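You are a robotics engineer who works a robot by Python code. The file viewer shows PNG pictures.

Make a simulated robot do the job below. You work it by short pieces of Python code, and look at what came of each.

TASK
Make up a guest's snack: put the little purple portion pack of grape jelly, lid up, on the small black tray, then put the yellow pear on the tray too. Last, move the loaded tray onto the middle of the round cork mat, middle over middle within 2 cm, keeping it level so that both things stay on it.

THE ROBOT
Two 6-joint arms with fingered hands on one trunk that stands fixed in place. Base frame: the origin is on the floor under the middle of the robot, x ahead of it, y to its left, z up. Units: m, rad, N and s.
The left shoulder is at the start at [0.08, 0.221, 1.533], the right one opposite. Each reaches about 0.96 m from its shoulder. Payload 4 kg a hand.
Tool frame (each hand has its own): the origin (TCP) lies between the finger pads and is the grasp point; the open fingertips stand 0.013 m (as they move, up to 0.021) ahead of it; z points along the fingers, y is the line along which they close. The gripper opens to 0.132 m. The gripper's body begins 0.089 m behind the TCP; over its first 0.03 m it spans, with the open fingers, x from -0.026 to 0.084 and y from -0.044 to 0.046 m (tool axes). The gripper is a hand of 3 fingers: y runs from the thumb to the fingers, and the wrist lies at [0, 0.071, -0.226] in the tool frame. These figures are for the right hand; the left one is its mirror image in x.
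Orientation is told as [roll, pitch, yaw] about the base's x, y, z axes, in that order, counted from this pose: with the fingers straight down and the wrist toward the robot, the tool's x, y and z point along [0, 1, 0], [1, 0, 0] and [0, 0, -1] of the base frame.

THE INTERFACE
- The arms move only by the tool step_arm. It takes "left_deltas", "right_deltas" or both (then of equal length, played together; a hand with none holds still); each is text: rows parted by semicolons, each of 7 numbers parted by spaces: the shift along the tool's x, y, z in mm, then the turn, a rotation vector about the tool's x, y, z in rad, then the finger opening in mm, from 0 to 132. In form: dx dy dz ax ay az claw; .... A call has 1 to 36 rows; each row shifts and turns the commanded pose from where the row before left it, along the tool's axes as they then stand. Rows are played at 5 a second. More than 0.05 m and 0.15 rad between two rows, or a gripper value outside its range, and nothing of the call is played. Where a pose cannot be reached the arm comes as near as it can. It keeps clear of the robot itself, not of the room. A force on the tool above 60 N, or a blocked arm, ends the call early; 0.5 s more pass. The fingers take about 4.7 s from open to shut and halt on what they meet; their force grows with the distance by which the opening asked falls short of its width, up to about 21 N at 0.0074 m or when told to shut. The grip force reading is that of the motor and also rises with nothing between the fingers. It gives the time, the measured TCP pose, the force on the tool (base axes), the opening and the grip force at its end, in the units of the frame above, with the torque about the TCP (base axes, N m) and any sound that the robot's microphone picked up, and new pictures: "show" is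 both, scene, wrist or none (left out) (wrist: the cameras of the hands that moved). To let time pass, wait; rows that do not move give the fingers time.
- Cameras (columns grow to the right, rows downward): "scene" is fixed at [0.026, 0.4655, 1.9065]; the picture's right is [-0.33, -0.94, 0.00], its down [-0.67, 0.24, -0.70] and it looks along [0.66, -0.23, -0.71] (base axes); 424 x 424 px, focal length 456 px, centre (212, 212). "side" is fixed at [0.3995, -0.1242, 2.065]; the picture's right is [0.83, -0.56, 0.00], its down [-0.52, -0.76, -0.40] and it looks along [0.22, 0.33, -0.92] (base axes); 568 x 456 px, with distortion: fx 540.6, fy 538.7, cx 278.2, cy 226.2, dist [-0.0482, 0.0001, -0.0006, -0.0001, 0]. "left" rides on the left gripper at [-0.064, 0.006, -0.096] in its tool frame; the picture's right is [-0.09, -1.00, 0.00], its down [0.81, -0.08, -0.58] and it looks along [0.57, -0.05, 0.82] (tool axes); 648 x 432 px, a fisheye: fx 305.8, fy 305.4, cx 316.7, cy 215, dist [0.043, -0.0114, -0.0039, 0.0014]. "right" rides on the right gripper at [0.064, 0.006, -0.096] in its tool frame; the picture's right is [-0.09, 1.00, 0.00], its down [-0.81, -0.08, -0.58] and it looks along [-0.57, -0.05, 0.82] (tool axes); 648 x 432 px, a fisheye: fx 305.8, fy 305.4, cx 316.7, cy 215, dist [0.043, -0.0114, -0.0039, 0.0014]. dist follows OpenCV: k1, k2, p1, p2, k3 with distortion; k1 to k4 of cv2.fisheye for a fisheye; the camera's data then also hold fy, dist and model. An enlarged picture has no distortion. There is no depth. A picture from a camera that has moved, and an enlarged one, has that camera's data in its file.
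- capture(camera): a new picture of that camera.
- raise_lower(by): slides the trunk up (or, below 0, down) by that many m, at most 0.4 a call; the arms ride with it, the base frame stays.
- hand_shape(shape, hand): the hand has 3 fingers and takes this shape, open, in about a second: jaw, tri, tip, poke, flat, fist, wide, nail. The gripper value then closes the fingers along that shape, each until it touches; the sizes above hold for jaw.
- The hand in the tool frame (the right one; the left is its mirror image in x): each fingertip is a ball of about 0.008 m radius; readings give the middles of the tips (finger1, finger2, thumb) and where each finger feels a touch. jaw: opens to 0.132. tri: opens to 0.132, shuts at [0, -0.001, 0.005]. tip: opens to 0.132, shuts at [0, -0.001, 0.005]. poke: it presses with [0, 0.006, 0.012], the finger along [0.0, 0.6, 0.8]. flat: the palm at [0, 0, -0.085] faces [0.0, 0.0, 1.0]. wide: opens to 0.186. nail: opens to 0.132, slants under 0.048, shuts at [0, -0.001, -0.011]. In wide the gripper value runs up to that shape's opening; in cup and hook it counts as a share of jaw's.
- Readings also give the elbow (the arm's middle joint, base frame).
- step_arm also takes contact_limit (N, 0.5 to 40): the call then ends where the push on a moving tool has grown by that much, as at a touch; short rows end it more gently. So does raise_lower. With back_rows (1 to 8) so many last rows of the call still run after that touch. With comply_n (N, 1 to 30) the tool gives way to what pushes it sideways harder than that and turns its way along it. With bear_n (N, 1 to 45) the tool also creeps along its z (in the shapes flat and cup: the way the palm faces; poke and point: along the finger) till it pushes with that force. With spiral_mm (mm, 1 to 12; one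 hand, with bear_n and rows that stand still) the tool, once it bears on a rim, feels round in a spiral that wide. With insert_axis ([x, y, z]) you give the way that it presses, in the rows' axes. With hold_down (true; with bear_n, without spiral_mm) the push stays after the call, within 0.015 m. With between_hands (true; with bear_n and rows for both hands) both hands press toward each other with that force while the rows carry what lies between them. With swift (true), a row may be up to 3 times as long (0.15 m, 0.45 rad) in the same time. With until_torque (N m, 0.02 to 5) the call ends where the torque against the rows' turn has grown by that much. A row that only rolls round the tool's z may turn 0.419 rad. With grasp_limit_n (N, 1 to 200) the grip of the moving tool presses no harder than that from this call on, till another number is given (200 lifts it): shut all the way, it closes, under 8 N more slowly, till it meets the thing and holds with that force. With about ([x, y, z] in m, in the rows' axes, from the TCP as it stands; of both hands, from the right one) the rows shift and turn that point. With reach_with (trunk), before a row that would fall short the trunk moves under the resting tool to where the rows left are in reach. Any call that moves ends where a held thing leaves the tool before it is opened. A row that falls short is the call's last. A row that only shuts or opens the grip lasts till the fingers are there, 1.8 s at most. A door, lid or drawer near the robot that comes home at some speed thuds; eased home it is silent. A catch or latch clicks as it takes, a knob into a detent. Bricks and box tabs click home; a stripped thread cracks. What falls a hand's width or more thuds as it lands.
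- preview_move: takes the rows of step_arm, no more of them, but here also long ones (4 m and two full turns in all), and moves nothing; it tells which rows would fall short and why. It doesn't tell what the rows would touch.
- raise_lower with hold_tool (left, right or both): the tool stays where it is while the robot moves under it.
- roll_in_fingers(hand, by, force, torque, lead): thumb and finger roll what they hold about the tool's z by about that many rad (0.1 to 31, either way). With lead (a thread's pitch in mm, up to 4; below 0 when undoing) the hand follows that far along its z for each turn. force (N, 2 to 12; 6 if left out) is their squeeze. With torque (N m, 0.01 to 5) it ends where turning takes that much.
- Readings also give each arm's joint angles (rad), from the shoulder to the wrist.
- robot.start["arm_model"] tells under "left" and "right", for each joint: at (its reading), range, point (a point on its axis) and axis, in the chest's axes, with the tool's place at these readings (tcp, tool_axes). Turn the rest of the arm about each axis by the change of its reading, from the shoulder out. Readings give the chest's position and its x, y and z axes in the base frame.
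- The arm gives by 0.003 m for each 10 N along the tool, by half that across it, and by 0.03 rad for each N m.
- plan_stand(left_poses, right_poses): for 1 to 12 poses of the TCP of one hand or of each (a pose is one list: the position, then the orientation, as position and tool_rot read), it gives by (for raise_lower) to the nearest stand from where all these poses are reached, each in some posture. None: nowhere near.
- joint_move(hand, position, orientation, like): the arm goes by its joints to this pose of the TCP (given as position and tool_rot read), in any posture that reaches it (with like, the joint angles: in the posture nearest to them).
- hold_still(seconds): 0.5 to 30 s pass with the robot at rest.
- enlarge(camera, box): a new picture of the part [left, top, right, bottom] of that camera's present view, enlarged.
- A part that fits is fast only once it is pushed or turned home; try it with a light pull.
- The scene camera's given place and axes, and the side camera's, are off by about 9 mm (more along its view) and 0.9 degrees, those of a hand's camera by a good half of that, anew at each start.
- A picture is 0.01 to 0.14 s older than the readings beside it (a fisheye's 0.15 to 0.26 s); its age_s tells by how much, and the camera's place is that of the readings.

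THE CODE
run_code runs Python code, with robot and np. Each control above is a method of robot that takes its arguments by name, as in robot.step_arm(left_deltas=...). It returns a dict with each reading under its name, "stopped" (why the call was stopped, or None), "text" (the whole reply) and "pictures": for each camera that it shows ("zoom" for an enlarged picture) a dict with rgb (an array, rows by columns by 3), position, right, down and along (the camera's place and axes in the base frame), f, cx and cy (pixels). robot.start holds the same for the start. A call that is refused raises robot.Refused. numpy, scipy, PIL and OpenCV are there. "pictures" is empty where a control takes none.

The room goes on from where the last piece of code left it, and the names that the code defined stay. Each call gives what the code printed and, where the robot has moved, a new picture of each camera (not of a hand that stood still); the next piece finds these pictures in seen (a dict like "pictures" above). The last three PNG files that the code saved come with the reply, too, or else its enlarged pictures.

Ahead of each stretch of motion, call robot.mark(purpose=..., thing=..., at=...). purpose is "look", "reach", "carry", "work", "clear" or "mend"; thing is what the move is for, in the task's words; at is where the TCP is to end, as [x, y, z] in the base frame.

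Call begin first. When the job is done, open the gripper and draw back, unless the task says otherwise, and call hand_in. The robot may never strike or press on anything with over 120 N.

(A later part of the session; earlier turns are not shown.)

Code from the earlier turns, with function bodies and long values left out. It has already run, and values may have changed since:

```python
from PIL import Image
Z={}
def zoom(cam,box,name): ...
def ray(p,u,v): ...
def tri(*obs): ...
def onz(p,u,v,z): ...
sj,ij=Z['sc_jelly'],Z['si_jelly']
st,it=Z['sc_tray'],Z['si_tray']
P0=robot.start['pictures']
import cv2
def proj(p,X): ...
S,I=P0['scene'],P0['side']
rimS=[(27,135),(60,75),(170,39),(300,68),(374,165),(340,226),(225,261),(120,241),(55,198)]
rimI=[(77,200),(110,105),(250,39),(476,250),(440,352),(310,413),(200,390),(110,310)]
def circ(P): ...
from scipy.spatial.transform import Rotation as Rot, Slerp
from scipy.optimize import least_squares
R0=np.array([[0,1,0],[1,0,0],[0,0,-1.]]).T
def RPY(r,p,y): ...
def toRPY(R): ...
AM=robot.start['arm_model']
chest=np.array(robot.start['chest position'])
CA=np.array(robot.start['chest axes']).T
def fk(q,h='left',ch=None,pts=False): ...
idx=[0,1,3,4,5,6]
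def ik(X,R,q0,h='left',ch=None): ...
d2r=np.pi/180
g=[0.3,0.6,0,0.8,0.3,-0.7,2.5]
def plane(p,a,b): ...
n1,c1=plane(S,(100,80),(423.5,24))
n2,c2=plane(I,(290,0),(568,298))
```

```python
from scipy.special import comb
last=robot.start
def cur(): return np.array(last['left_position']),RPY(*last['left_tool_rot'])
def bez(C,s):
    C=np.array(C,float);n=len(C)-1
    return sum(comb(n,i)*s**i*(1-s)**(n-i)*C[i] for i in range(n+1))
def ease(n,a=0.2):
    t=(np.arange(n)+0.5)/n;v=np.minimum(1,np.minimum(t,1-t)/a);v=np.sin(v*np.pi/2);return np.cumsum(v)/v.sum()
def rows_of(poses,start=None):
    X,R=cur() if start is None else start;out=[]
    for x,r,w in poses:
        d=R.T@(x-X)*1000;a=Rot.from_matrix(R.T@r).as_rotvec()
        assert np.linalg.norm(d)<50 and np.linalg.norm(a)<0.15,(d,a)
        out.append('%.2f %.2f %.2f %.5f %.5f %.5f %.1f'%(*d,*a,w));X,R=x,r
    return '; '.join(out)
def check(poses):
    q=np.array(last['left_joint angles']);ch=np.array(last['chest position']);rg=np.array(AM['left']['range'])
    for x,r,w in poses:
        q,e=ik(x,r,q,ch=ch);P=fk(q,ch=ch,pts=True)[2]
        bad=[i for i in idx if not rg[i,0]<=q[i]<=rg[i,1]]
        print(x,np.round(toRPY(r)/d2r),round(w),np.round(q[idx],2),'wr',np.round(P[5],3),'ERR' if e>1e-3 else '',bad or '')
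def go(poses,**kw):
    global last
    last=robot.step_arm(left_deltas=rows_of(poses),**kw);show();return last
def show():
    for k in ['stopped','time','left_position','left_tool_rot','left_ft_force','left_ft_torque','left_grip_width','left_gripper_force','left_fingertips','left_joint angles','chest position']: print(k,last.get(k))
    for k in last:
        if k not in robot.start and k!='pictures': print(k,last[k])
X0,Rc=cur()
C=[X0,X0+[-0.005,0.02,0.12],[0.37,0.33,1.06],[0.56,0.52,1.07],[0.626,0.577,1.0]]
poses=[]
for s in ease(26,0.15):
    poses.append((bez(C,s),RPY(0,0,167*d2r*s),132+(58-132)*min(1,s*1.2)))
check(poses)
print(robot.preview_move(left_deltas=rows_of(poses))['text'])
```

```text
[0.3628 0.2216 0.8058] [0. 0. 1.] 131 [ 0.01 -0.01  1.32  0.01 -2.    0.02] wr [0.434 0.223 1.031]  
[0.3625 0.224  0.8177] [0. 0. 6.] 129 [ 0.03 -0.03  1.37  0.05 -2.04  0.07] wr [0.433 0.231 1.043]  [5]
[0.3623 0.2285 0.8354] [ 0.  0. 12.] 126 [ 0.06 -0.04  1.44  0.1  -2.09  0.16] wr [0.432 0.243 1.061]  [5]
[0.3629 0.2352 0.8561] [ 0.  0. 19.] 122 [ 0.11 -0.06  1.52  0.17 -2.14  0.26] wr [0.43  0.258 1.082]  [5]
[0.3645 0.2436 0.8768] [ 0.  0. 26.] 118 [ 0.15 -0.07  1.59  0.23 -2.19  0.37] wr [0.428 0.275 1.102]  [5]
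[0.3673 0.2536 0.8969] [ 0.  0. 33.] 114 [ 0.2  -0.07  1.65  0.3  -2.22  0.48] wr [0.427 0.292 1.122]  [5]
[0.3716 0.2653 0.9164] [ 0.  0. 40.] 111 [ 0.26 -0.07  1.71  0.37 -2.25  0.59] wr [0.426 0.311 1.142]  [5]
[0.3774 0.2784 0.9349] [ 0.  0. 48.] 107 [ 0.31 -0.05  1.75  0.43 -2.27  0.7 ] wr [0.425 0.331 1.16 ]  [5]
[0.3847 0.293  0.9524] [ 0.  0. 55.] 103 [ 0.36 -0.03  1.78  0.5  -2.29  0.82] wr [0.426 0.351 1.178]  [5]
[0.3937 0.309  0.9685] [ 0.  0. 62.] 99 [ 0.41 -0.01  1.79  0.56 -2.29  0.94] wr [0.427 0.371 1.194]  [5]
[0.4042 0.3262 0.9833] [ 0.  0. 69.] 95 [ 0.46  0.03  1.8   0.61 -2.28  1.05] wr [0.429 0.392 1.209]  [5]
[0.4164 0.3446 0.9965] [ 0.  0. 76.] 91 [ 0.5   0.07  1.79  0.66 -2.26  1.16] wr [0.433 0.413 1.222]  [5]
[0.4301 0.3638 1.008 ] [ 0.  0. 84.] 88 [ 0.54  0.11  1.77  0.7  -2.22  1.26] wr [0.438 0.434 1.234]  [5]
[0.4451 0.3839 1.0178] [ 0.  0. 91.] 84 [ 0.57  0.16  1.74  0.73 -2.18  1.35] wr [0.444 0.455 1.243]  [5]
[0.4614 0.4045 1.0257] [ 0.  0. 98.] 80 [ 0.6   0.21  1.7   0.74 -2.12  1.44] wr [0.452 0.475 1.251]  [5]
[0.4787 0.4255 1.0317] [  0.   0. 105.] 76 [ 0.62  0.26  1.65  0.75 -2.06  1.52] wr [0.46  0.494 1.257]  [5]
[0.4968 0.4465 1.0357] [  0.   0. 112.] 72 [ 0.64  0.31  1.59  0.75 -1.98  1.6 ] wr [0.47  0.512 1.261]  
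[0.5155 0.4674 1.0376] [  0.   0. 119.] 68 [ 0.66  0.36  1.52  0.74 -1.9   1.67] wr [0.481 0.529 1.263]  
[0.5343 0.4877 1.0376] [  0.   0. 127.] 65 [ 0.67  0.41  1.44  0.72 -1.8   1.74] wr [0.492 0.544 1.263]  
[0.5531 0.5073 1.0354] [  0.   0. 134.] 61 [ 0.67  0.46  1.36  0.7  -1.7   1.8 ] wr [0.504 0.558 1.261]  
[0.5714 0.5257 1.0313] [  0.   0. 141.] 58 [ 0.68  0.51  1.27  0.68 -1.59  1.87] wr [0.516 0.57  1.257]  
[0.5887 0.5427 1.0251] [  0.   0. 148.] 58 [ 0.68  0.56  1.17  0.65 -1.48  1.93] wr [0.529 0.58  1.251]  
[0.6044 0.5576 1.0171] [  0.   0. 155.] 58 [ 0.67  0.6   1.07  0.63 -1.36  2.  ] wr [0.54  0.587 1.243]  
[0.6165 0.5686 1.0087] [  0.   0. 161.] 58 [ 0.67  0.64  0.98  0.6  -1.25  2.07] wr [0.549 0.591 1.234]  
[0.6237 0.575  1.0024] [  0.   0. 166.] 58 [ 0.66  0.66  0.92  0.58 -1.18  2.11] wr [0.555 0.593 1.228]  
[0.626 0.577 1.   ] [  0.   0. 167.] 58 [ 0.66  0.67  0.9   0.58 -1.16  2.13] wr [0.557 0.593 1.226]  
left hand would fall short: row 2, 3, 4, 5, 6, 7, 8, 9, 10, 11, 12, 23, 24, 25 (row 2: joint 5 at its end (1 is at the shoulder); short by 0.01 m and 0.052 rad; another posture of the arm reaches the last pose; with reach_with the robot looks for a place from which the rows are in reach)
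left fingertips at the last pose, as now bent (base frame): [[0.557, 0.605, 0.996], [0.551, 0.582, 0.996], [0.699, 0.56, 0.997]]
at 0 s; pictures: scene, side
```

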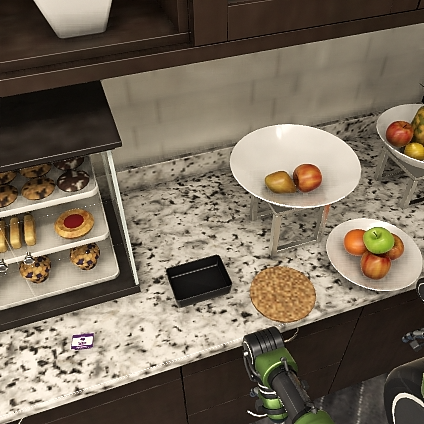

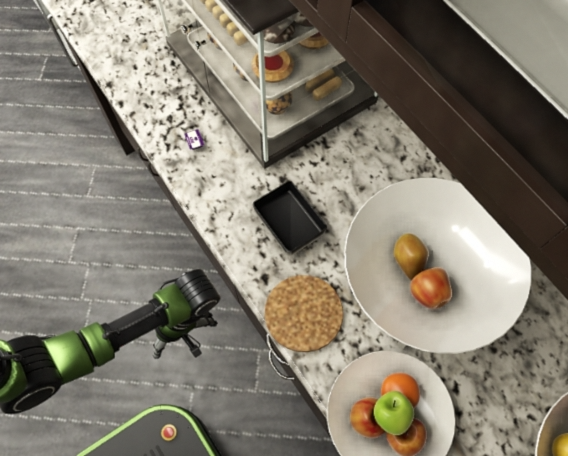

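```python
C=[X0,X0+[0.0,0.02,0.09],[0.35,0.33,1.05],[0.55,0.52,1.07],[0.626,0.577,1.0]]
poses=[]
for s in ease(26,0.15):
    lean=-17*d2r*(s**0.9*(1-s)**2)/0.165
    R=Rot.from_rotvec(lean*np.array([-0.3,0.954,0])).as_matrix()@RPY(0,0,167*d2r*s)
    poses.append((bez(C,s),R,132+(58-132)*min(1,s*1.2)))
check(poses)
print(robot.preview_move(left_deltas=rows_of(poses))['text'])
```

```text
[0.363  0.2216 0.8048] [ 0. -1.  1.] 131 [ 0.   -0.03  1.34  0.01 -1.98  0.03] wr [0.428 0.222 1.032]  
[0.3629 0.224  0.814 ] [ 1. -4.  5.] 129 [ 0.01 -0.07  1.42  0.04 -1.97  0.09] wr [0.416 0.225 1.044]  
[0.3629 0.2285 0.8284] [ 1. -8. 12.] 126 [ 0.04 -0.13  1.53  0.08 -1.96  0.18] wr [0.401 0.233 1.062]  
[0.3632 0.2352 0.8461] [ -0. -11.  19.] 122 [ 0.08 -0.18  1.63  0.13 -1.94  0.27] wr [0.387 0.244 1.081]  
[0.3642 0.2436 0.8645] [ -2. -14.  26.] 118 [ 0.13 -0.21  1.72  0.18 -1.94  0.34] wr [0.375 0.258 1.1  ]  
[0.3661 0.2536 0.8831] [ -4. -15.  34.] 114 [ 0.18 -0.24  1.8   0.24 -1.94  0.41] wr [0.366 0.274 1.119]  
[0.3693 0.2653 0.9017] [ -7. -15.  41.] 111 [ 0.25 -0.25  1.86  0.29 -1.95  0.48] wr [0.36  0.291 1.136]  
[0.3738 0.2784 0.9199] [ -9. -15.  49.] 107 [ 0.31 -0.25  1.91  0.35 -1.97  0.55] wr [0.356 0.31  1.154]  
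[0.3799 0.293  0.9375] [-11. -14.  56.] 103 [ 0.38 -0.23  1.94  0.42 -2.    0.63] wr [0.355 0.33  1.17 ]  
[0.3877 0.309  0.9542] [-12. -12.  63.] 99 [ 0.44 -0.2   1.96  0.48 -2.02  0.72] wr [0.357 0.351 1.185]  [5]
[0.3972 0.3262 0.9698] [-13. -10.  70.] 95 [ 0.5  -0.16  1.96  0.54 -2.04  0.83] wr [0.361 0.373 1.199]  [5]
[0.4084 0.3446 0.984 ] [-13.  -8.  77.] 91 [ 0.54 -0.11  1.95  0.61 -2.05  0.94] wr [0.368 0.395 1.211]  [5]
[0.4213 0.3638 0.9968] [-13.  -6.  84.] 88 [ 0.59 -0.05  1.93  0.66 -2.05  1.05] wr [0.377 0.418 1.223]  [5]
[0.4358 0.3839 1.0079] [-12.  -4.  91.] 84 [ 0.62  0.01  1.89  0.71 -2.04  1.17] wr [0.388 0.44  1.233]  [5]
[0.4518 0.4045 1.0172] [-11.  -2.  98.] 80 [ 0.64  0.08  1.84  0.74 -2.01  1.29] wr [0.401 0.462 1.241]  
[0.4691 0.4255 1.0246] [ -9.  -0. 105.] 76 [ 0.66  0.14  1.77  0.76 -1.96  1.4 ] wr [0.416 0.483 1.248]  
[0.4875 0.4465 1.0299] [ -8.   1. 112.] 72 [ 0.68  0.21  1.7   0.77 -1.91  1.5 ] wr [0.432 0.503 1.253]  
[0.5067 0.4674 1.0332] [ -6.   1. 119.] 68 [ 0.68  0.28  1.62  0.76 -1.84  1.6 ] wr [0.449 0.522 1.256]  
[0.5263 0.4877 1.0343] [ -4.   2. 127.] 65 [ 0.69  0.34  1.52  0.75 -1.77  1.69] wr [0.467 0.539 1.257]  
[0.5461 0.5073 1.0332] [ -3.   1. 134.] 61 [ 0.69  0.41  1.42  0.72 -1.68  1.77] wr [0.485 0.554 1.257]  
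[0.5656 0.5257 1.0299] [ -2.   1. 141.] 58 [ 0.69  0.47  1.32  0.69 -1.58  1.85] wr [0.503 0.568 1.254]  
[0.5844 0.5427 1.0244] [ -1.   1. 148.] 58 [ 0.68  0.53  1.21  0.66 -1.47  1.92] wr [0.52  0.579 1.249]  
[0.6017 0.5576 1.0168] [ -0.   0. 155.] 58 [ 0.68  0.59  1.09  0.63 -1.36  2.  ] wr [0.536 0.587 1.242]  
[0.6152 0.5686 1.0087] [ -0.   0. 161.] 58 [ 0.67  0.63  0.99  0.6  -1.26  2.07] wr [0.548 0.591 1.234]  
[0.6233 0.575  1.0024] [ -0.   0. 166.] 58 [ 0.66  0.66  0.93  0.58 -1.18  2.11] wr [0.555 0.593 1.228]  
[0.626 0.577 1.   ] [  0.   0. 167.] 58 [ 0.66  0.67  0.9   0.58 -1.16  2.13] wr [0.557 0.593 1.226]  
left hand would fall short: row 11, 12 (row 11: joint 5 at its end (1 is at the shoulder); short by 0.027 m and 0.122 rad; another posture of the arm reaches the last pose; with reach_with the robot looks for a place from which the rows are in reach)
left fingertips at the last pose, as now bent (base frame): [[0.557, 0.605, 0.995], [0.551, 0.582, 0.995], [0.699, 0.56, 0.996]]
at 0 s; pictures: scene, side
```

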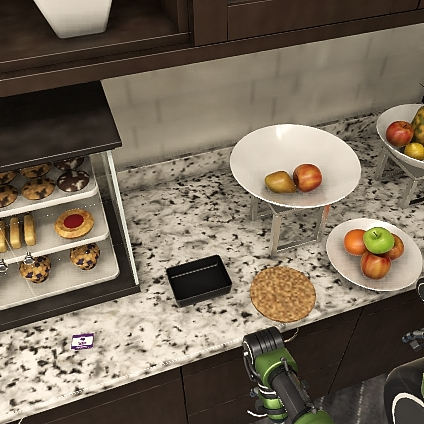

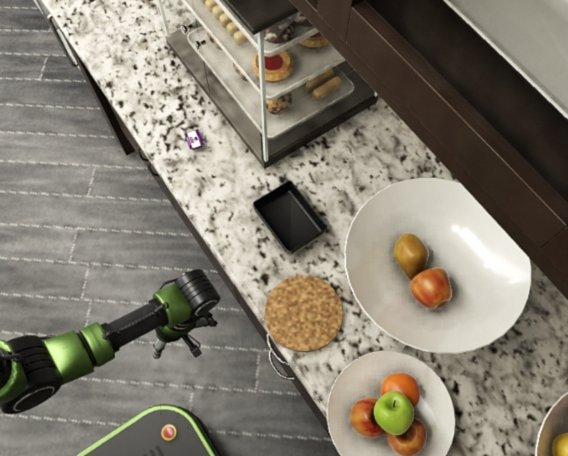

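```python
poses=[]
for s in ease(26,0.15):
    lean=-21*d2r*(s*(1-s)**1.7)/0.1689
    R=Rot.from_rotvec(lean*np.array([-0.3,0.954,0])).as_matrix()@RPY(0,0,167*d2r*s)
    poses.append((bez(C,s),R,132+(58-132)*min(1,s*1.2)))
check(poses)
pv=robot.preview_move(left_deltas=rows_of(poses));print(pv['text'])
if 'would fall short' not in pv['text']:
    robot.mark(purpose='reach',thing='purple portion pack of grape jelly',at=[0.629,0.577,0.938])
    go(poses)
    zoom('scene',[30,265,140,375],'sc_j2')
    zoom('side',[140,70,250,170],'si_j2')
```

```text
[0.363  0.2216 0.8048] [ 0. -1.  1.] 131 [ 0.   -0.02  1.33  0.01 -1.99  0.02] wr [0.43  0.222 1.032]  
[0.3629 0.224  0.814 ] [ 1. -4.  6.] 129 [ 0.02 -0.07  1.41  0.04 -1.98  0.09] wr [0.419 0.226 1.044]  
[0.3629 0.2285 0.8284] [ 1. -8. 12.] 126 [ 0.04 -0.12  1.52  0.08 -1.96  0.18] wr [0.403 0.234 1.061]  
[0.3632 0.2352 0.8461] [ -0. -11.  19.] 122 [ 0.08 -0.18  1.64  0.13 -1.94  0.27] wr [0.386 0.244 1.081]  
[0.3642 0.2436 0.8645] [ -2. -14.  26.] 118 [ 0.12 -0.22  1.73  0.18 -1.92  0.34] wr [0.372 0.257 1.1  ]  
[0.3661 0.2536 0.8831] [ -5. -16.  34.] 114 [ 0.18 -0.25  1.81  0.23 -1.91  0.41] wr [0.36  0.272 1.119]  
[0.3693 0.2653 0.9017] [ -8. -17.  41.] 111 [ 0.24 -0.27  1.88  0.29 -1.91  0.47] wr [0.351 0.288 1.136]  
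[0.3738 0.2784 0.9199] [-10. -17.  49.] 107 [ 0.31 -0.28  1.93  0.35 -1.92  0.53] wr [0.344 0.306 1.153]  
[0.3799 0.293  0.9375] [-13. -16.  57.] 103 [ 0.38 -0.27  1.97  0.41 -1.93  0.6 ] wr [0.341 0.326 1.168]  
[0.3877 0.309  0.9542] [-15. -15.  64.] 99 [ 0.45 -0.25  1.99  0.47 -1.95  0.67] wr [0.341 0.346 1.183]  
[0.3972 0.3262 0.9698] [-17. -13.  71.] 95 [ 0.51 -0.21  2.    0.54 -1.97  0.76] wr [0.343 0.367 1.196]  
[0.4084 0.3446 0.984 ] [-17. -10.  78.] 91 [ 0.56 -0.16  1.99  0.6  -1.98  0.87] wr [0.349 0.389 1.208]  
[0.4213 0.3638 0.9968] [-18.  -8.  85.] 88 [ 0.6  -0.11  1.97  0.66 -1.98  0.98] wr [0.357 0.411 1.219]  
[0.4358 0.3839 1.0079] [-17.  -5.  91.] 84 [ 0.64 -0.04  1.94  0.71 -1.97  1.1 ] wr [0.368 0.434 1.229]  
[0.4518 0.4045 1.0172] [-16.  -3.  98.] 80 [ 0.66  0.02  1.89  0.75 -1.94  1.22] wr [0.381 0.455 1.237]  
[0.4691 0.4255 1.0246] [-14.  -1. 105.] 76 [ 0.68  0.09  1.82  0.77 -1.91  1.33] wr [0.397 0.477 1.244]  
[0.4875 0.4465 1.0299] [-12.   1. 112.] 72 [ 0.69  0.16  1.75  0.78 -1.86  1.44] wr [0.414 0.497 1.249]  
[0.5067 0.4674 1.0332] [-10.   2. 119.] 68 [ 0.7   0.24  1.67  0.78 -1.8   1.55] wr [0.433 0.517 1.252]  
[0.5263 0.4877 1.0343] [ -8.   3. 126.] 65 [ 0.7   0.31  1.57  0.77 -1.73  1.65] wr [0.453 0.535 1.254]  
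[0.5461 0.5073 1.0332] [ -6.   3. 134.] 61 [ 0.7   0.38  1.46  0.74 -1.65  1.74] wr [0.473 0.551 1.254]  
[0.5656 0.5257 1.0299] [ -4.   2. 141.] 58 [ 0.69  0.45  1.35  0.71 -1.56  1.83] wr [0.494 0.565 1.252]  
[0.5844 0.5427 1.0244] [ -2.   2. 148.] 58 [ 0.69  0.52  1.23  0.67 -1.46  1.91] wr [0.514 0.577 1.248]  
[0.6017 0.5576 1.0168] [ -1.   1. 155.] 58 [ 0.68  0.58  1.11  0.64 -1.35  1.99] wr [0.533 0.586 1.241]  
[0.6152 0.5686 1.0087] [ -0.   0. 161.] 58 [ 0.67  0.63  1.    0.6  -1.25  2.06] wr [0.547 0.591 1.234]  
[0.6233 0.575  1.0024] [ -0.   0. 166.] 58 [ 0.66  0.66  0.93  0.58 -1.18  2.11] wr [0.555 0.593 1.228]  
[0.626 0.577 1.   ] [  0.   0. 167.] 58 [ 0.66  0.67  0.9   0.58 -1.16  2.13] wr [0.557 0.593 1.226]  
every row is in reach
left fingertips at the last pose, as now bent (base frame): [[0.557, 0.605, 0.996], [0.551, 0.582, 0.996], [0.699, 0.56, 0.997]]
stopped None
time 5.8
left_position [0.6274, 0.5786, 0.9993]
left_tool_rot [-0.002, 0.0, 2.915]
left_ft_force [0.2, 0.0, 0.6]
left_ft_torque [-0.02, -0.02, -0.04]
left_grip_width 0.0586
left_gripper_force 0.0
left_fingertips [[-0.0117, 0.037, 0.0056], [0.0119, 0.0372, 0.0049], [0.0005, -0.0381, 0.004]]
left_joint angles [0.665, 0.663, 0.0, 0.92, 0.576, -1.161, 2.128]
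chest position [0.0026, 0.001, 1.5333]
left joints allow a turn about the tool's z of [0.698, -0.698]
sc_j2 {'position': array([0.026 , 0.4655, 1.9065]), 'right': array([-0.332 , -0.9433,  0.    ]), 'down': array([-0.6734,  0.237 , -0.7003]), 'along': array([ 0.6606, -0.2325, -0.7139]), 'f': 1758.3, 'cx': 701.5, 'cy': -204.3, 'age_s': 0.049, 'rgb': (424, 424, 3)}
si_j2 {'position': array([ 0.3995, -0.1242,  2.065 ]), 'right': array([ 0.8263, -0.5633,  0.    ]), 'down': array([-0.5172, -0.7586, -0.3963]), 'along': array([ 0.2232,  0.3274, -0.9181]), 'f': 2416.8, 'cx': 658.0, 'cy': 705.3, 'age_s': 0.034, 'rgb': (453, 568, 3)}
at 6 s; pictures: scene, left, side, sc_j2.png, si_j2.png
```

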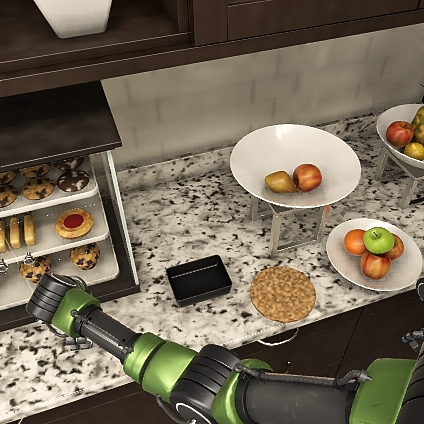

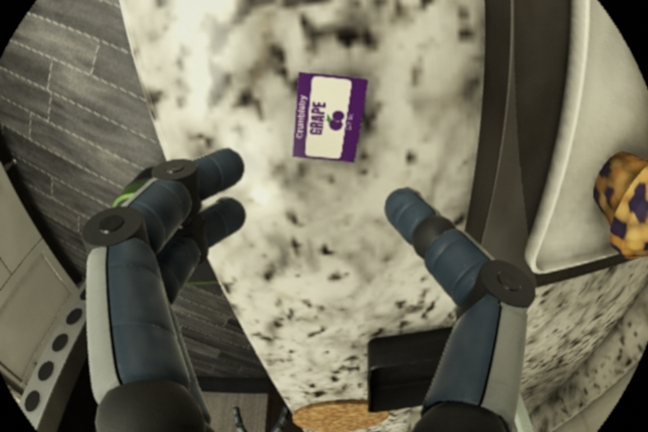

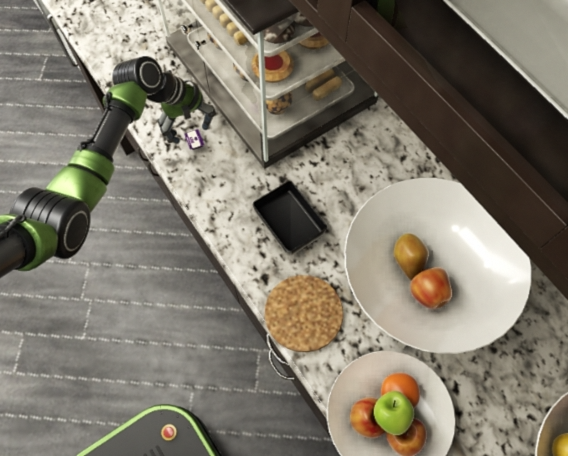

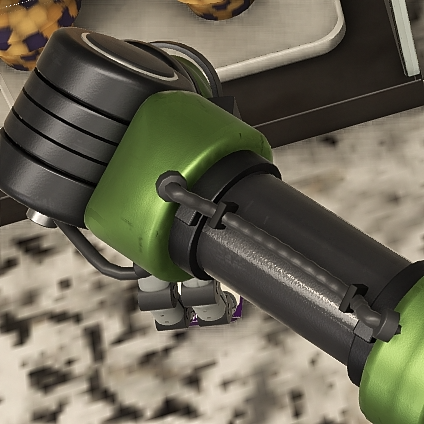

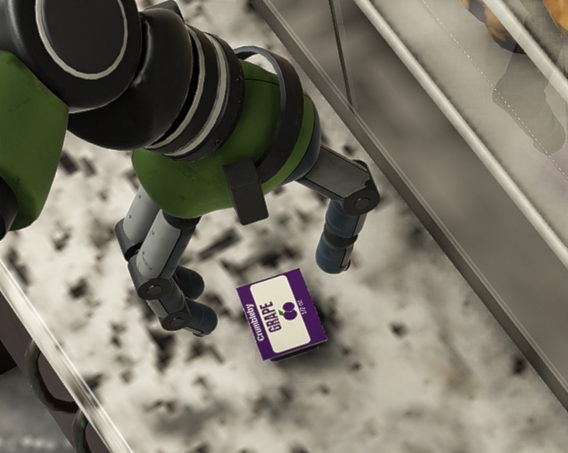

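```python
L1=seen['left'];last1=last
print({a:(b if a!='rgb' else b.shape) for a,b in L1.items()})
zoom('left',[270,55,390,180],'l_jelly')
zoom('left',[60,120,280,320],'l_fing')
zoom('left',[360,160,560,340],'l_thumb')
X,R=cur()
tips=np.array(last['left_fingertips'])@R.T+X
print(proj(L1,tips),proj(Z['si_j2'],tips),proj(Z['l_fing'],tips[:2]),proj(Z['l_thumb'],tips[2]))
```

```text
{'position': array([0.6349, 0.6409, 1.0942]), 'right': array([ 0.9912, -0.133 ,  0.0001]), 'down': array([-0.109 , -0.8118,  0.5736]), 'along': array([-0.0762, -0.5685, -0.8191]), 'f': 305.8, 'cx': 316.7, 'cy': 215.0, 'fy': 305.4, 'dist': array([ 0.043 , -0.0114, -0.0039,  0.0014]), 'model': 'fisheye', 'age_s': 0.213, 'rgb': (432, 648, 3)}
l_jelly {'position': array([0.6349, 0.6409, 1.0942]), 'right': array([ 0.9912, -0.133 ,  0.0001]), 'down': array([-0.109 , -0.8118,  0.5736]), 'along': array([-0.0762, -0.5685, -0.8191]), 'f': 1390.6, 'cx': 255.5, 'cy': 808.2, 'age_s': 0.213, 'rgb': (648, 648, 3)}
l_fing {'position': array([0.6349, 0.6409, 1.0942]), 'right': array([ 0.9912, -0.133 ,  0.0001]), 'down': array([-0.109 , -0.8118,  0.5736]), 'along': array([-0.0762, -0.5685, -0.8191]), 'f': 642.1, 'cx': 725.3, 'cy': 308.4, 'age_s': 0.213, 'rgb': (648, 648, 3)}
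l_thumb {'position': array([0.6349, 0.6409, 1.0942]), 'right': array([ 0.9912, -0.133 ,  0.0001]), 'down': array([-0.109 , -0.8118,  0.5736]), 'along': array([-0.0762, -0.5685, -0.8191]), 'f': 706.5, 'cx': -101.1, 'cy': 211.2, 'age_s': 0.213, 'rgb': (648, 648, 3)}
[[222.7742 164.9966]
 [226.0092 217.4212]
 [413.0783 209.9459]] [[186.8789 276.5629]
 [199.5323 311.9037]
 [330.4602 249.1743]] [[520.8171 199.3966]
 [529.8428 313.625 ]] [[128.252 199.157]]
at 6 s; pictures: l_jelly.png, l_fing.png, l_thumb.png
```

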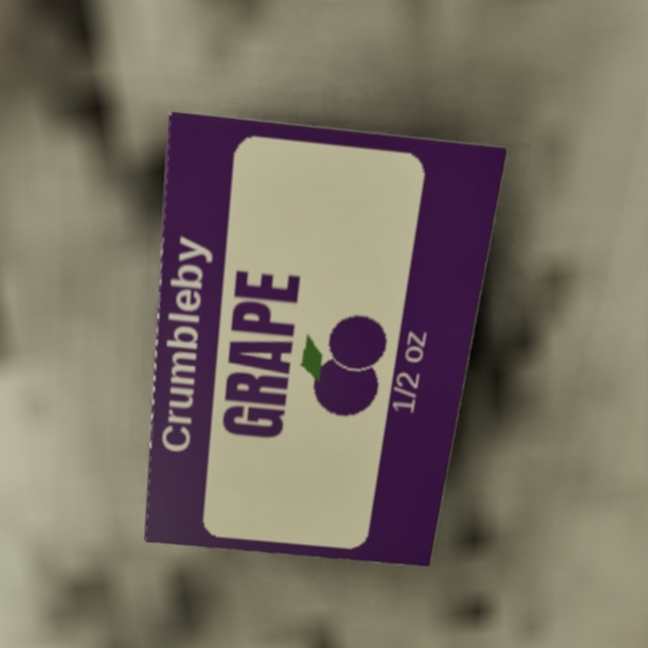

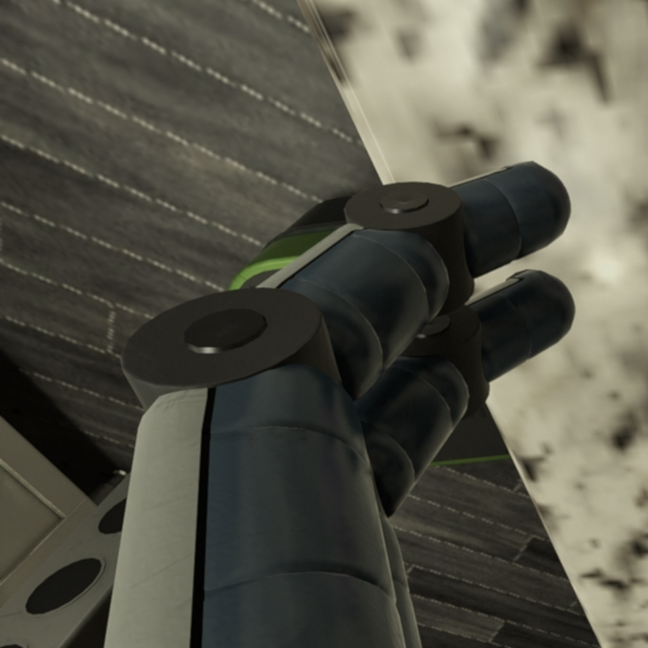

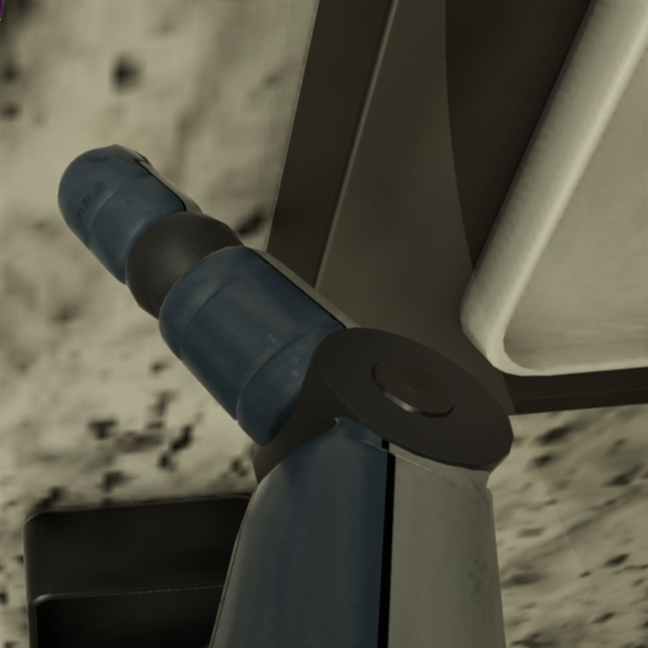

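```python
OBS=[] # (camname, pic, pointname, u, v, sigma_px)
KNOWN={}
def ob(c,p,n,u,v,s=1.5): OBS.append((c,p,n,u,v,s))
for i,(a,b,c) in enumerate([((136,155),(308,144),(506,149)),((300,139),(355,264),(429,566)),((290,248),(248,298),(145,541)),((123,264),(203,178),(170,112))]):
    ob('S',sj,'j%d'%i,*a);ob('I',ij,'j%d'%i,*b);ob('L',Z['l_jelly'],'j%d'%i,*c,2)
for i,(a,b) in enumerate([((54,157),(283,53)),((301,93),(468,292)),((364,237),(281,412)),((107,310),(96,170))]):
    ob('S',st,'t%d'%i,*a,4);ob('I',it,'t%d'%i,*b,4)
ob('S',Z['sc_mat'],'mat',203,206,4);ob('I',Z['si_mat'],'mat',278,229,4)
ob('S',Z['sc_pear'],'astem',219,192,2);ob('I',Z['si_pear'],'astem',268,226,2)
for n,a,b in [('cb',(228,379),(262,383)),('ct',(198,133),(236,72)),('k1',(47,326),(109,104)),('k2',(3,337),(79,68))]:
    ob('S',Z['sc_case'],n,*a,2);ob('I',Z['si_case'],n,*b,2.5)
ob('S',S,'cab',228,40.5,1);ob('I',I,'cab',346.5,40,1)
for i,(a,(pn,b)) in enumerate([((188,282),('l_fing',(527,204))),((202,319),('l_fing',(537,309))),((333,257),('l_thumb',(108,196)))]):
    ob('I',Z['si_j2'],'f%d'%i,*a,3);ob('L',Z[pn],'f%d'%i,*b,4);KNOWN['f%d'%i]=(tips[i],0.0015)
def corr(p,e):
    B=np.array([p['right'],p['down'],p['along']]).T
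    B2=B@Rot.from_rotvec(e[3:]).as_matrix();q=dict(p)
    q['position']=np.array(p['position'])+B@e[:3];q['right'],q['down'],q['along']=B2.T;return q
LEVEL=[['j0','j1','j2','j3'],['t0','t1','t2','t3']]
def BA():
    global E,PT
    names=sorted({o[2] for o in OBS});cams=['S','I','L']
    x0=np.r_[np.zeros(18),np.concatenate([KNOWN[n][0] if n in KNOWN else tri(*[(o[1],o[3],o[4]) for o in OBS if o[2]==n])[0] for n in names])]
    sig={'S':[.005,.005,.008,.009,.009,.009],'I':[.005,.005,.008,.009,.009,.009],'L':[.003,.003,.004,.005,.005,.005]}
    def f(x):
        e={c:x[6*i:6*i+6] for i,c in enumerate(cams)};P={n:x[18+3*i:21+3*i] for i,n in enumerate(names)}
        r=[e[c]/sig[c] for c in cams]
        for c,p,n,u,v,s in OBS: r.append((proj(corr(p,e[c]),P[n])[0]-[u,v])/s)
        for n,(X,s) in KNOWN.items(): r.append((P[n]-X)/s)
        for g in LEVEL:
            z=np.array([P[n][2] for n in g]);r.append((z-z.mean())/0.0005)
        return np.concatenate(r)
    s=least_squares(f,x0,x_scale=0.01);cov=np.linalg.inv(s.jac.T@s.jac);sd=np.sqrt(np.diag(cov))
    E={c:s.x[6*i:6*i+6] for i,c in enumerate(cams)};PT={n:s.x[18+3*i:21+3*i] for i,n in enumerate(names)}
    print('cost',s.cost,len(s.fun)-len(x0),E)
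    for i,n in enumerate(names): print(n,PT[n],sd[18+3*i:21+3*i])
BA()
J=np.mean([PT['j%d'%i] for i in range(4)],0);print('jelly',J,'in tool',R.T@(J-X))
e=PT['j0']-PT['j3']+PT['j1']-PT['j2'];print(np.linalg.norm(e)/2,np.arctan2(e[1],e[0])/d2r)
e=PT['j0']-PT['j1']+PT['j3']-PT['j2'];print(np.linalg.norm(e)/2,np.arctan2(e[1],e[0])/d2r)
def ontoolx(p,u,v,xx,X,R):
    o,d=ray(corr(p,E['L']),u,v);o=R.T@(o-X);d=R.T@d;return o+d*(xx-o[0])/d[0]
for n,p,u,v,xx in [('dip',Z['l_fing'],404,203,-0.022),('dip out',Z['l_fing'],345,210,-0.021),('pip',Z['l_fing'],226,330,-0.0235),('pip out',Z['l_fing'],121,355,-0.0225),('tip',Z['l_thumb'],185,265,0),('tmcp',Z['l_thumb'],414,385,-0.012),('tmcp out',Z['l_thumb'],513,425,-0.011)]:
    print(n,ontoolx(p,u,v,xx,X,R))
Xs,Rs=np.array(robot.start['left_position']),RPY(*robot.start['left_tool_rot'])
for n,u,v,xx in [('dip',120,171,-0.022),('pip',98,229,-0.0235),('tmcp',512,283,-0.012)]:
    print('open',n,ontoolx(P0['left'],u,v,xx,Xs,Rs))
```

```text
cost 6.456876846272581 43 {'S': array([-0.0059, -0.002 , -0.0039,  0.0013, -0.0101,  0.0013]), 'I': array([ 0.0003,  0.0013,  0.0029,  0.0036, -0.0016, -0.0003]), 'L': array([ 0.0007,  0.0005, -0.0057, -0.0006,  0.0015, -0.    ])}
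astem [ 0.7923 -0.008   1.1346] [0.0039 0.0031 0.0043]
cab [0.7221 0.2073 1.5672] [0.0035 0.003  0.0039]
cb [0.7392 0.4337 0.9155] [0.0039 0.0031 0.0068]
ct [0.7164 0.411  1.4105] [0.0032 0.0028 0.0039]
f0 [0.594  0.598  0.9939] [0.001  0.001  0.0012]
f1 [0.5887 0.5752 0.9938] [0.001  0.001  0.0012]
f2 [0.6638 0.5693 0.9948] [0.001  0.0011 0.0012]
j0 [0.6594 0.6121 0.9344] [0.001  0.0011 0.0015]
j1 [0.6482 0.5637 0.9343] [0.001  0.0011 0.0014]
j2 [0.6125 0.5721 0.9344] [0.001  0.001  0.0014]
j3 [0.6239 0.6205 0.9342] [0.001  0.0011 0.0015]
k1 [0.7118 0.6427 1.1703] [0.0034 0.0031 0.0047]
k2 [0.7101 0.6954 1.1722] [0.0035 0.0033 0.0047]
mat [0.6076 0.0861 0.9232] [0.0035 0.0029 0.0057]
t0 [0.7566 0.3536 0.9596] [0.0027 0.0023 0.0033]
t1 [0.7554 0.2091 0.9596] [0.0031 0.0026 0.0033]
t2 [0.6535 0.2094 0.9595] [0.0028 0.0024 0.0033]
t3 [0.6522 0.3526 0.9596] [0.0024 0.0021 0.0033]
jelly [0.636  0.5921 0.9343] in tool [-0.015  -0.0053  0.065 ]
0.03658095425205998 -13.223470482037072
0.049677162544555814 76.84420346332257
dip [-0.022   0.0469 -0.0182]
dip out [-0.021   0.0544 -0.0198]
pip [-0.0235  0.0509 -0.05  ]
pip out [-0.0225  0.0585 -0.0534]
tip [ 0.     -0.0446 -0.015 ]
tmcp [-0.012  -0.0544 -0.0485]
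tmcp out [-0.011  -0.0634 -0.0523]
open dip [-0.022   0.0715 -0.0148]
open pip [-0.0235  0.0584 -0.0481]
open tmcp [-0.012  -0.0572 -0.0465]
at 6 s; pictures: none, as the robot has not moved
```

```python
def ortho(p,c,x0,x1,y0,y1,z,res=0.0005):
    xs=np.arange(x1,x0,-res);ys=np.arange(y1,y0,-res)
    G=np.stack(np.meshgrid(xs,ys,indexing='ij'),-1);P=np.c_[G.reshape(-1,2),np.full(G.shape[0]*G.shape[1],z)]
    uv=proj(corr(p,E[c]),P).reshape(len(xs),len(ys),2).astype(np.float32)
    im=cv2.remap(p['rgb'],uv[...,0]-0.5,uv[...,1]-0.5,cv2.INTER_LINEAR)
    m=(uv[...,0]>1)&(uv[...,1]>1)&(uv[...,0]<p['rgb'].shape[1]-1)&(uv[...,1]<p['rgb'].shape[0]-1)
    return im,m,G
for z in np.arange(0.912,0.929,0.002):
    a,ma,G=ortho(sj,'S',0.58,0.70,0.53,0.66,z);b,mb,_=ortho(ij,'I',0.58,0.70,0.53,0.66,z);c,mc,_=ortho(L1,'L',0.58,0.70,0.53,0.66,z)
    far=np.linalg.norm(G-J[:2]-[0.005,0.003],axis=-1)>0.042
    m=ma&mb&far;m2=ma&mc&far&(G[...,1]>0.585)
    print(round(z,3),np.corrcoef(a[m].mean(1),b[m].mean(1))[0,1].round(3),np.corrcoef(a[m2].mean(1),c[m2].mean(1))[0,1].round(3))
ims=[]
for p,c in [(st,'S'),(it,'I')]:
    im,_,_=ortho(p,c,0.635,0.775,0.19,0.37,0.9596,0.00025)
    ims.append(((im/255.)**0.5*255).astype(np.uint8))
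Image.fromarray(np.vstack(ims)).save('tray_ortho.png')
```

```text
0.912 0.662 0.609
0.914 0.777 0.722
0.916 0.89 0.832
0.918 0.974 0.911
0.92 0.996 0.923
0.922 0.938 0.851
0.924 0.819 0.726
0.926 0.67 0.584
0.928 0.522 0.446
at 6 s; pictures: tray_ortho.png
```

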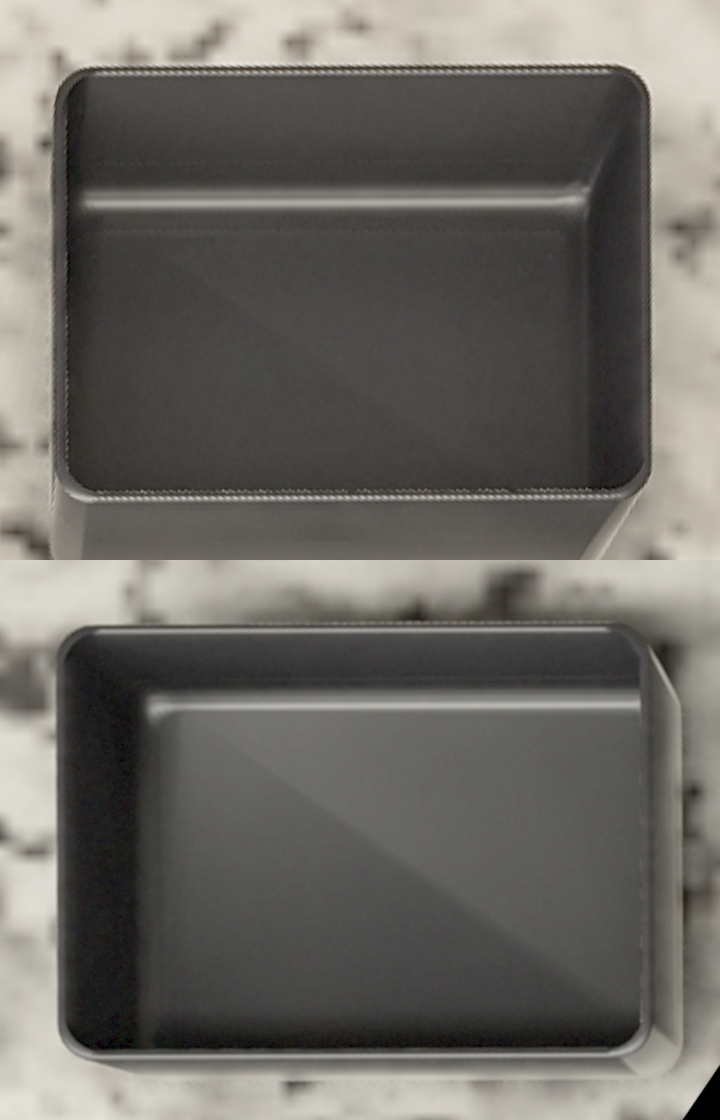

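```python
sp,ip=corr(Z['sc_pear'],E['S']),corr(Z['si_pear'],E['I'])
outS=[(55,195),(60,180),(75,168),(100,156),(125,149),(150,146),(170,150),(185,165),(200,188),(220,220),(235,245),(236,260),(228,269),(200,274),(160,277),(125,276),(105,272),(85,256),(68,235),(57,212)]
outI=[(205,59),(228,63),(250,78),(272,102),(290,128),(298,150),(296,175),(287,203),(276,226),(218,270),(205,256),(180,224),(160,195),(146,170),(141,145),(145,115),(160,88),(182,66)]
knots=np.array([0,0.04,0.12,0.25,0.4,0.5,0.65,0.8,0.93,1.0])
from scipy.spatial import ConvexHull
def pearpts(v,n=36):
    c=v[:3];az,el,L=v[3:6];r=v[6:]
    a=np.array([np.cos(el)*np.cos(az),np.cos(el)*np.sin(az),np.sin(el)]);u=np.cross(a,[0,0,1]);u/=np.linalg.norm(u);w=np.cross(a,u)
    th=np.linspace(0,2*np.pi,n,endpoint=False)
    return np.concatenate([c+a*(k-0.42)*L+ri*(np.outer(np.cos(th),u)+np.outer(np.sin(th),w)) for k,ri in zip(knots,r)])
r0=np.array([0.004,0.011,0.019,0.027,0.031,0.030,0.024,0.017,0.011,0.004])
def fp(v):
    P=pearpts(v,72);res=[]
    for p,o in [(sp,outS),(ip,outI)]:
        h=ConvexHull(proj(p,P)).equations;res.append((np.array(o)@h[:,:2].T+h[:,2]).max(1))
    res.append((v[6:]-r0)/0.004)
    return np.concatenate(res)
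s=least_squares(fp,np.r_[0.798,0.027,1.127,-115*d2r,0,0.088,r0],x_scale=0.01);PV=s.x
print(s.cost,PV[:3],PV[3:5]/d2r,PV[5],PV[6:])
print('apple',tri((sp,297,188),(ip,311,306)))
cS,cI=corr(Z['sc_bowl'],E['S']),corr(Z['si_bowl'],E['I'])
for z in [1.145,1.15,1.155,1.16]:
    print(z,circ(np.array([onz(cS,*q,z) for q in rimS])),circ(np.array([onz(cI,*q,z) for q in rimI])))
```

```text
107.04264272583467 [0.8002 0.0316 1.1281] [-107.9122  -29.9349] 0.0909055766856639 [0.     0.0089 0.0173 0.0253 0.0305 0.0308 0.0255 0.017  0.011  0.0096]
apple (array([ 0.785 , -0.0434,  1.133 ]), [0.0, 0.0])
1.145 (array([ 0.841 , -0.0333]), np.float64(0.17025918586849498), np.float64(0.0007535262257776727)) (array([ 0.8248, -0.0105]), np.float64(0.16862427200313507), np.float64(0.00025128812191257943))
1.15 (array([ 0.8357, -0.03  ]), np.float64(0.16914743383989234), np.float64(0.0007486058785679979)) (array([ 0.8225, -0.0111]), np.float64(0.16770461390327945), np.float64(0.00024991762433253744))
1.155 (array([ 0.8304, -0.0267]), np.float64(0.16803568181129777), np.float64(0.0007436855313583501)) (array([ 0.8201, -0.0117]), np.float64(0.16678495580342634), np.float64(0.0002485471267525306))
1.16 (array([ 0.8251, -0.0234]), np.float64(0.16692392978269882), np.float64(0.0007387651841486467)) (array([ 0.8178, -0.0123]), np.float64(0.16586529770357109), np.float64(0.0002471766291724955))
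at 6 s; pictures: none, as the robot has not moved
```

```python
from scipy.optimize import differential_evolution
def handsph(w):
    t=w/2+0.008;k=(w-0.0586)/0.0734
    dip=np.array([0.0469+k*0.0246,-0.0182]);pip=np.array([0.0509+k*0.0085,-0.05]);mcp=np.array([-0.0544-k*0.008,-0.0485])
    o=[]
    for xx in(-0.012,0.012):
        for s in np.linspace(0,1,6): o.append([xx,*((1-s)*np.array([t,0.005])+s*dip),0.008+0.001*s])
        for s in np.linspace(0,1,7)[1:]: o.append([xx,*((1-s)*dip+s*pip),0.009+0.001*s])
    for s in np.linspace(0,1,12): o.append([0,*((1-s)*np.array([-t-0.001,0.004])+s*mcp),0.009+0.002*s])
    return np.array(o)
HX,HY,HR=0.052,0.072,0.037
def wallclear(P,r):
    dz=np.maximum(0,P[:,2]-HR);d=np.minimum(HX-abs(P[:,0]),HY-abs(P[:,1]))
    return np.where(dz>0,np.hypot(np.maximum(d,0),dz)-r,d-r).min()
pp=pearpts(PV,20)-PV[:3];pearH=-pp[:,2].min();print('pear height of centre',pearH)
Rg=RPY(0,0,157*d2r);ppT=pp@Rg
axT=Rg.T@np.array([np.cos(PV[4])*np.cos(PV[3]),np.cos(PV[4])*np.sin(PV[3]),np.sin(PV[4])])
def clear(v,hj=0.016,verbose=False):
    jx,jy,ja,px,py,pa=v
    Rj=RPY(0,0,ja*d2r);H=handsph(0.043);P=H[:,:3]@Rj.T+[jx,jy,hj]
    c1=wallclear(P,H[:,3])
    cj=np.array([[a*0.025,b*0.0183,0] for a in(-1,1) for b in(-1,1)])@Rj.T+[jx,jy,0.014];c2=wallclear(cj,0)
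    Rp=RPY(0,0,pa*d2r);H=handsph(0.066);P=H[:,:3]@Rp.T+[px,py,pearH+0.006]
    c3=wallclear(P,H[:,3]);Q=ppT@Rp.T+[px,py,pearH];c4=wallclear(Q,0)
    def dj(P):
        l=abs((P-[jx,jy,0.007])@Rj)-[0.025,0.0183,0.0073]
        return np.linalg.norm(np.maximum(l,0),axis=1)+np.minimum(l[:,:2].max(1),0)*(l[:,2]<0)
    c5=dj(Q).min();c6=(dj(P)-H[:,3]).min()
    if verbose: print(np.round([c1,c2,c3,c4,c5,c6],4))
    return -min(c1,c2,c3,c4,c5,c6)
for jr,pr in [((90,135),(90,135)),((135,180),(90,135)),((135,180),(135,180)),((90,135),(135,180)),((45,90),(90,180))]:
  for sg in (1,-1):
    s=differential_evolution(clear,[(-.03,.03),tuple(sorted((0,sg*.06))),jr,(-.03,.03),tuple(sorted((0,-sg*.05))),pr],seed=1,maxiter=40,popsize=12,tol=1e-3,polish=False)
    print(sg,s.x,-s.fun);clear(s.x,verbose=True)
```

```text
pear height of centre 0.03460592156168096
1 [ -0.0155   0.0138 105.2424   0.0102  -0.0265 131.4987] 0.004673766853252331
[0.0047 0.0076 0.0047 0.0049 0.0048 0.0133]
-1 [  0.014   -0.024  125.4636  -0.0055   0.0191 126.7453] 0.003632069608776524
[0.0037 0.007  0.0036 0.0052 0.0038 0.0133]
1 [  0.0029   0.025  145.466   -0.0029  -0.0273 132.1723] 0.003765917677678159
[0.0038 0.016  0.0038 0.0038 0.0042 0.0133]
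-1 [  0.003   -0.0356 146.7966   0.0051   0.018   90.934 ] 0.0034149913827086834
[0.0035 0.0055 0.0034 0.0068 0.0035 0.0133]
1 [  0.003    0.0256 146.7477  -0.0017  -0.0259 135.3644] 0.0036200748635276357
[0.0036 0.0155 0.0037 0.0038 0.0036 0.0133]
-1 [  0.0036  -0.0332 142.9971  -0.0012   0.0224 136.621 ] 0.003473243044115785
[0.0036 0.0078 0.0038 0.0144 0.0035 0.0163]
1 [ -0.0146   0.0144 107.1254   0.0087  -0.0256 135.0338] 0.0041330951111984045
[0.0042 0.0081 0.0043 0.0042 0.0041 0.0133]
-1 [  0.017   -0.0222 120.6759  -0.0012   0.0224 135.6094] 0.0034798241480772617
[0.0036 0.0041 0.0035 0.0138 0.0035 0.0133]
1 [  0.0089   0.0146  64.1143  -0.0022  -0.0261 131.4993] 0.004581851060849199
[0.0046 0.0126 0.0047 0.0053 0.0046 0.0133]
-1 [-0.006  -0.0298 45.0477  0.0069  0.0174 93.5009] 0.0024232552550796094
[0.0025 0.0116 0.0035 0.0088 0.0024 0.0133]
at 6 s; pictures: none, as the robot has not moved
```

```python
def path(C,R1,n,w0,w1,a=0.25,rs=(0,1),ws=(0,1),start=None):
    X,R=cur() if start is None else start
    sl=Slerp([0,1],Rot.from_matrix([R,R1]));out=[]
    f=lambda s,r: float(np.clip((s-r[0])/(r[1]-r[0]),0,1))
    for s in ease(n,a): out.append((bez([X]+list(C),s),sl(f(s,rs)).as_matrix(),w0+(w1-w0)*f(s,ws)))
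    return out
RJ=RPY(0,0,166.8*d2r);G=np.array([0.6356,0.5921,0.9355])
robot.mark(purpose='reach',thing='purple portion pack of grape jelly',at=G.tolist())
go(path([G+[0,0,0.045],G+[0,0,0.025],G],RJ,8,58,52,a=0.35))
zoom('left',[200,110,440,270],'l_g1')
```

```text
stopped None
time 8.2
left_position [0.6369, 0.5902, 0.9362]
left_tool_rot [0.002, -0.002, 2.914]
left_ft_force [-0.5, 0.5, -0.2]
left_ft_torque [-0.04, -0.01, 0.03]
left_grip_width 0.0529
left_gripper_force 0.1
left_fingertips [[-0.0115, 0.0343, 0.0048], [0.0121, 0.0334, 0.005], [0.0002, -0.0346, 0.0037]]
left_joint angles [0.672, 0.965, 0.0, 0.141, 0.784, -0.794, 1.765]
chest position [0.0028, 0.0012, 1.5335]
left joints allow a turn about the tool's z of [0.0, 0.0]
l_g1 {'position': array([0.6449, 0.6541, 1.0311]), 'right': array([ 0.9908, -0.1348, -0.0016]), 'down': array([-0.1092, -0.81  ,  0.5763]), 'along': array([-0.079 , -0.5708, -0.8173]), 'f': 758.6, 'cx': 314.0, 'cy': 393.6, 'age_s': 0.21, 'rgb': (648, 648, 3)}
at 8 s; pictures: scene, left, side, l_g1.png
```

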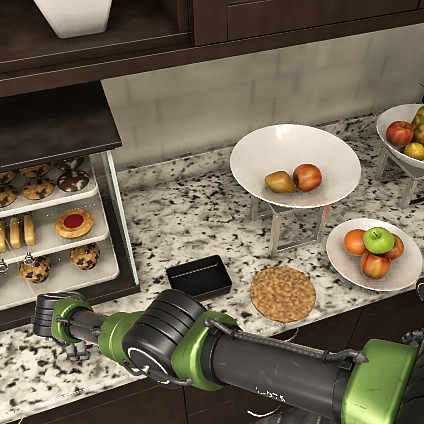

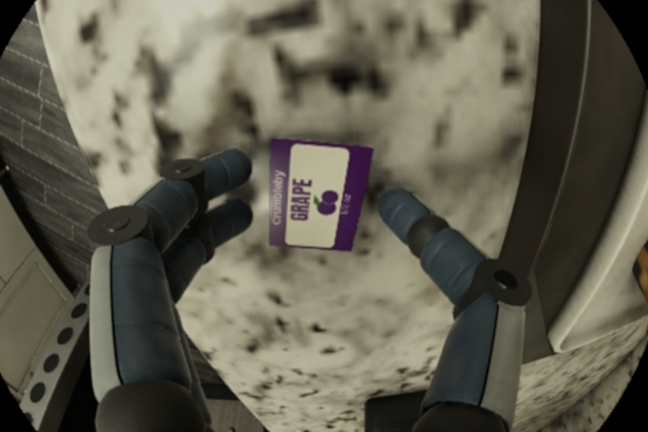

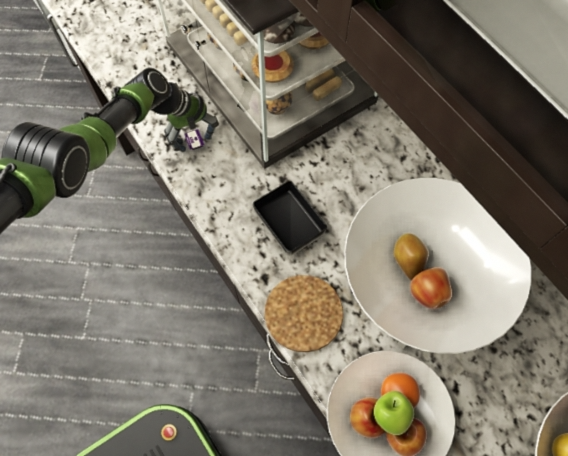

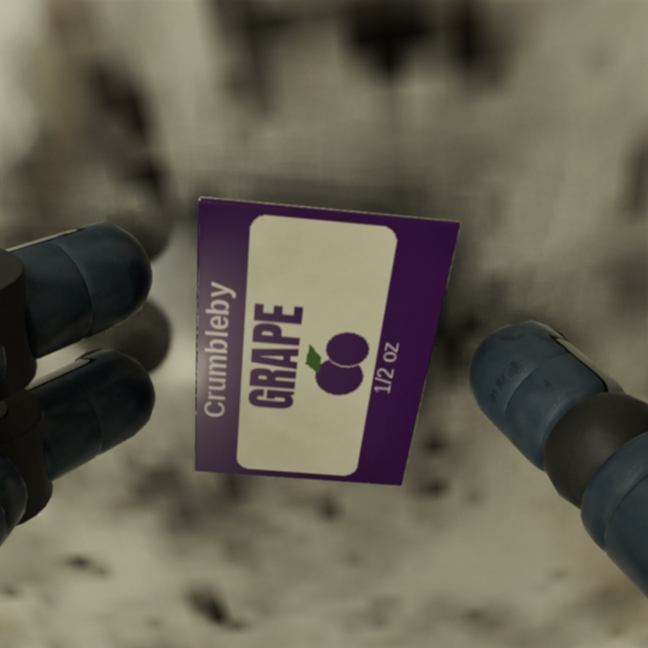

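```python
for i,c in enumerate([(460,222),(402,486),(195,470),(198,197)]): ob('L',Z['l_g1'],'j%d'%i,*c,4)
BA()
last=robot.step_arm(left_deltas='0 0 0 0 0 0 0',grasp_limit_n=6);show()
zoom('left',[200,110,440,270],'l_g2')
```

```text
cost 9.79501836770347 51 {'S': array([-0.0059, -0.0021, -0.0049,  0.0016, -0.0098,  0.0017]), 'I': array([-0.    ,  0.0015,  0.0019,  0.0036, -0.001 ,  0.0002]), 'L': array([-0.    ,  0.0008, -0.0057,  0.0013,  0.0068,  0.0048])}
astem [ 0.7924 -0.0087  1.1349] [0.0039 0.003  0.0043]
cab [0.7221 0.2069 1.5678] [0.0035 0.003  0.0039]
cb [0.7397 0.4334 0.9153] [0.0039 0.0031 0.0068]
ct [0.7166 0.4108 1.4109] [0.0032 0.0028 0.0039]
f0 [0.5941 0.5981 0.9939] [0.001  0.001  0.0012]
f1 [0.5888 0.5753 0.9937] [0.001  0.001  0.0012]
f2 [0.6639 0.5691 0.9948] [0.001  0.0011 0.0012]
j0 [0.66   0.6121 0.9341] [0.001  0.001  0.0013]
j1 [0.6487 0.5636 0.9341] [0.001  0.001  0.0013]
j2 [0.6129 0.5721 0.9341] [0.001  0.001  0.0013]
j3 [0.6244 0.6205 0.9339] [0.001  0.001  0.0013]
k1 [0.7123 0.6427 1.1703] [0.0034 0.0031 0.0047]
k2 [0.7107 0.6954 1.1722] [0.0035 0.0033 0.0047]
mat [0.6077 0.0856 0.9232] [0.0035 0.0028 0.0057]
t0 [0.757  0.3532 0.9596] [0.0027 0.0023 0.0032]
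t1 [0.7557 0.2086 0.9595] [0.0031 0.0025 0.0032]
t2 [0.6537 0.209  0.9595] [0.0028 0.0024 0.0032]
t3 [0.6525 0.3523 0.9595] [0.0024 0.0021 0.0032]
stopped None
time 10.2
left_position [0.637, 0.5902, 0.9363]
left_tool_rot [0.002, -0.002, 2.914]
left_ft_force [-0.9, 0.6, -0.5]
left_ft_torque [-0.01, -0.02, -0.02]
left_grip_width 0.0308
left_gripper_force 6.0
left_fingertips [[-0.0121, 0.0231, 0.006], [0.0121, 0.0238, 0.0039], [0.0, -0.0244, 0.0029]]
left_joint angles [0.672, 0.965, 0.0, 0.143, 0.784, -0.796, 1.765]
chest position [0.0028, 0.0012, 1.5335]
left_mean force [-0.02, -0.1, -0.02]
left_touch [[-0.0126, 0.0171, 0.0055], [0.0119, 0.0163, 0.0051], [-0.0001, -0.0173, 0.0034]]
right_mean force [-0.15, -0.18, 0.13]
left joints allow a turn about the tool's z of [0.0, 0.0]
l_g2 {'position': array([0.645 , 0.654 , 1.0313]), 'right': array([ 0.9908, -0.1349, -0.0016]), 'down': array([-0.1093, -0.8099,  0.5763]), 'along': array([-0.0791, -0.5708, -0.8173]), 'f': 758.6, 'cx': 314.0, 'cy': 393.6, 'age_s': 0.208, 'rgb': (648, 648, 3)}
at 10 s; pictures: scene, left, side, l_g2.png
```

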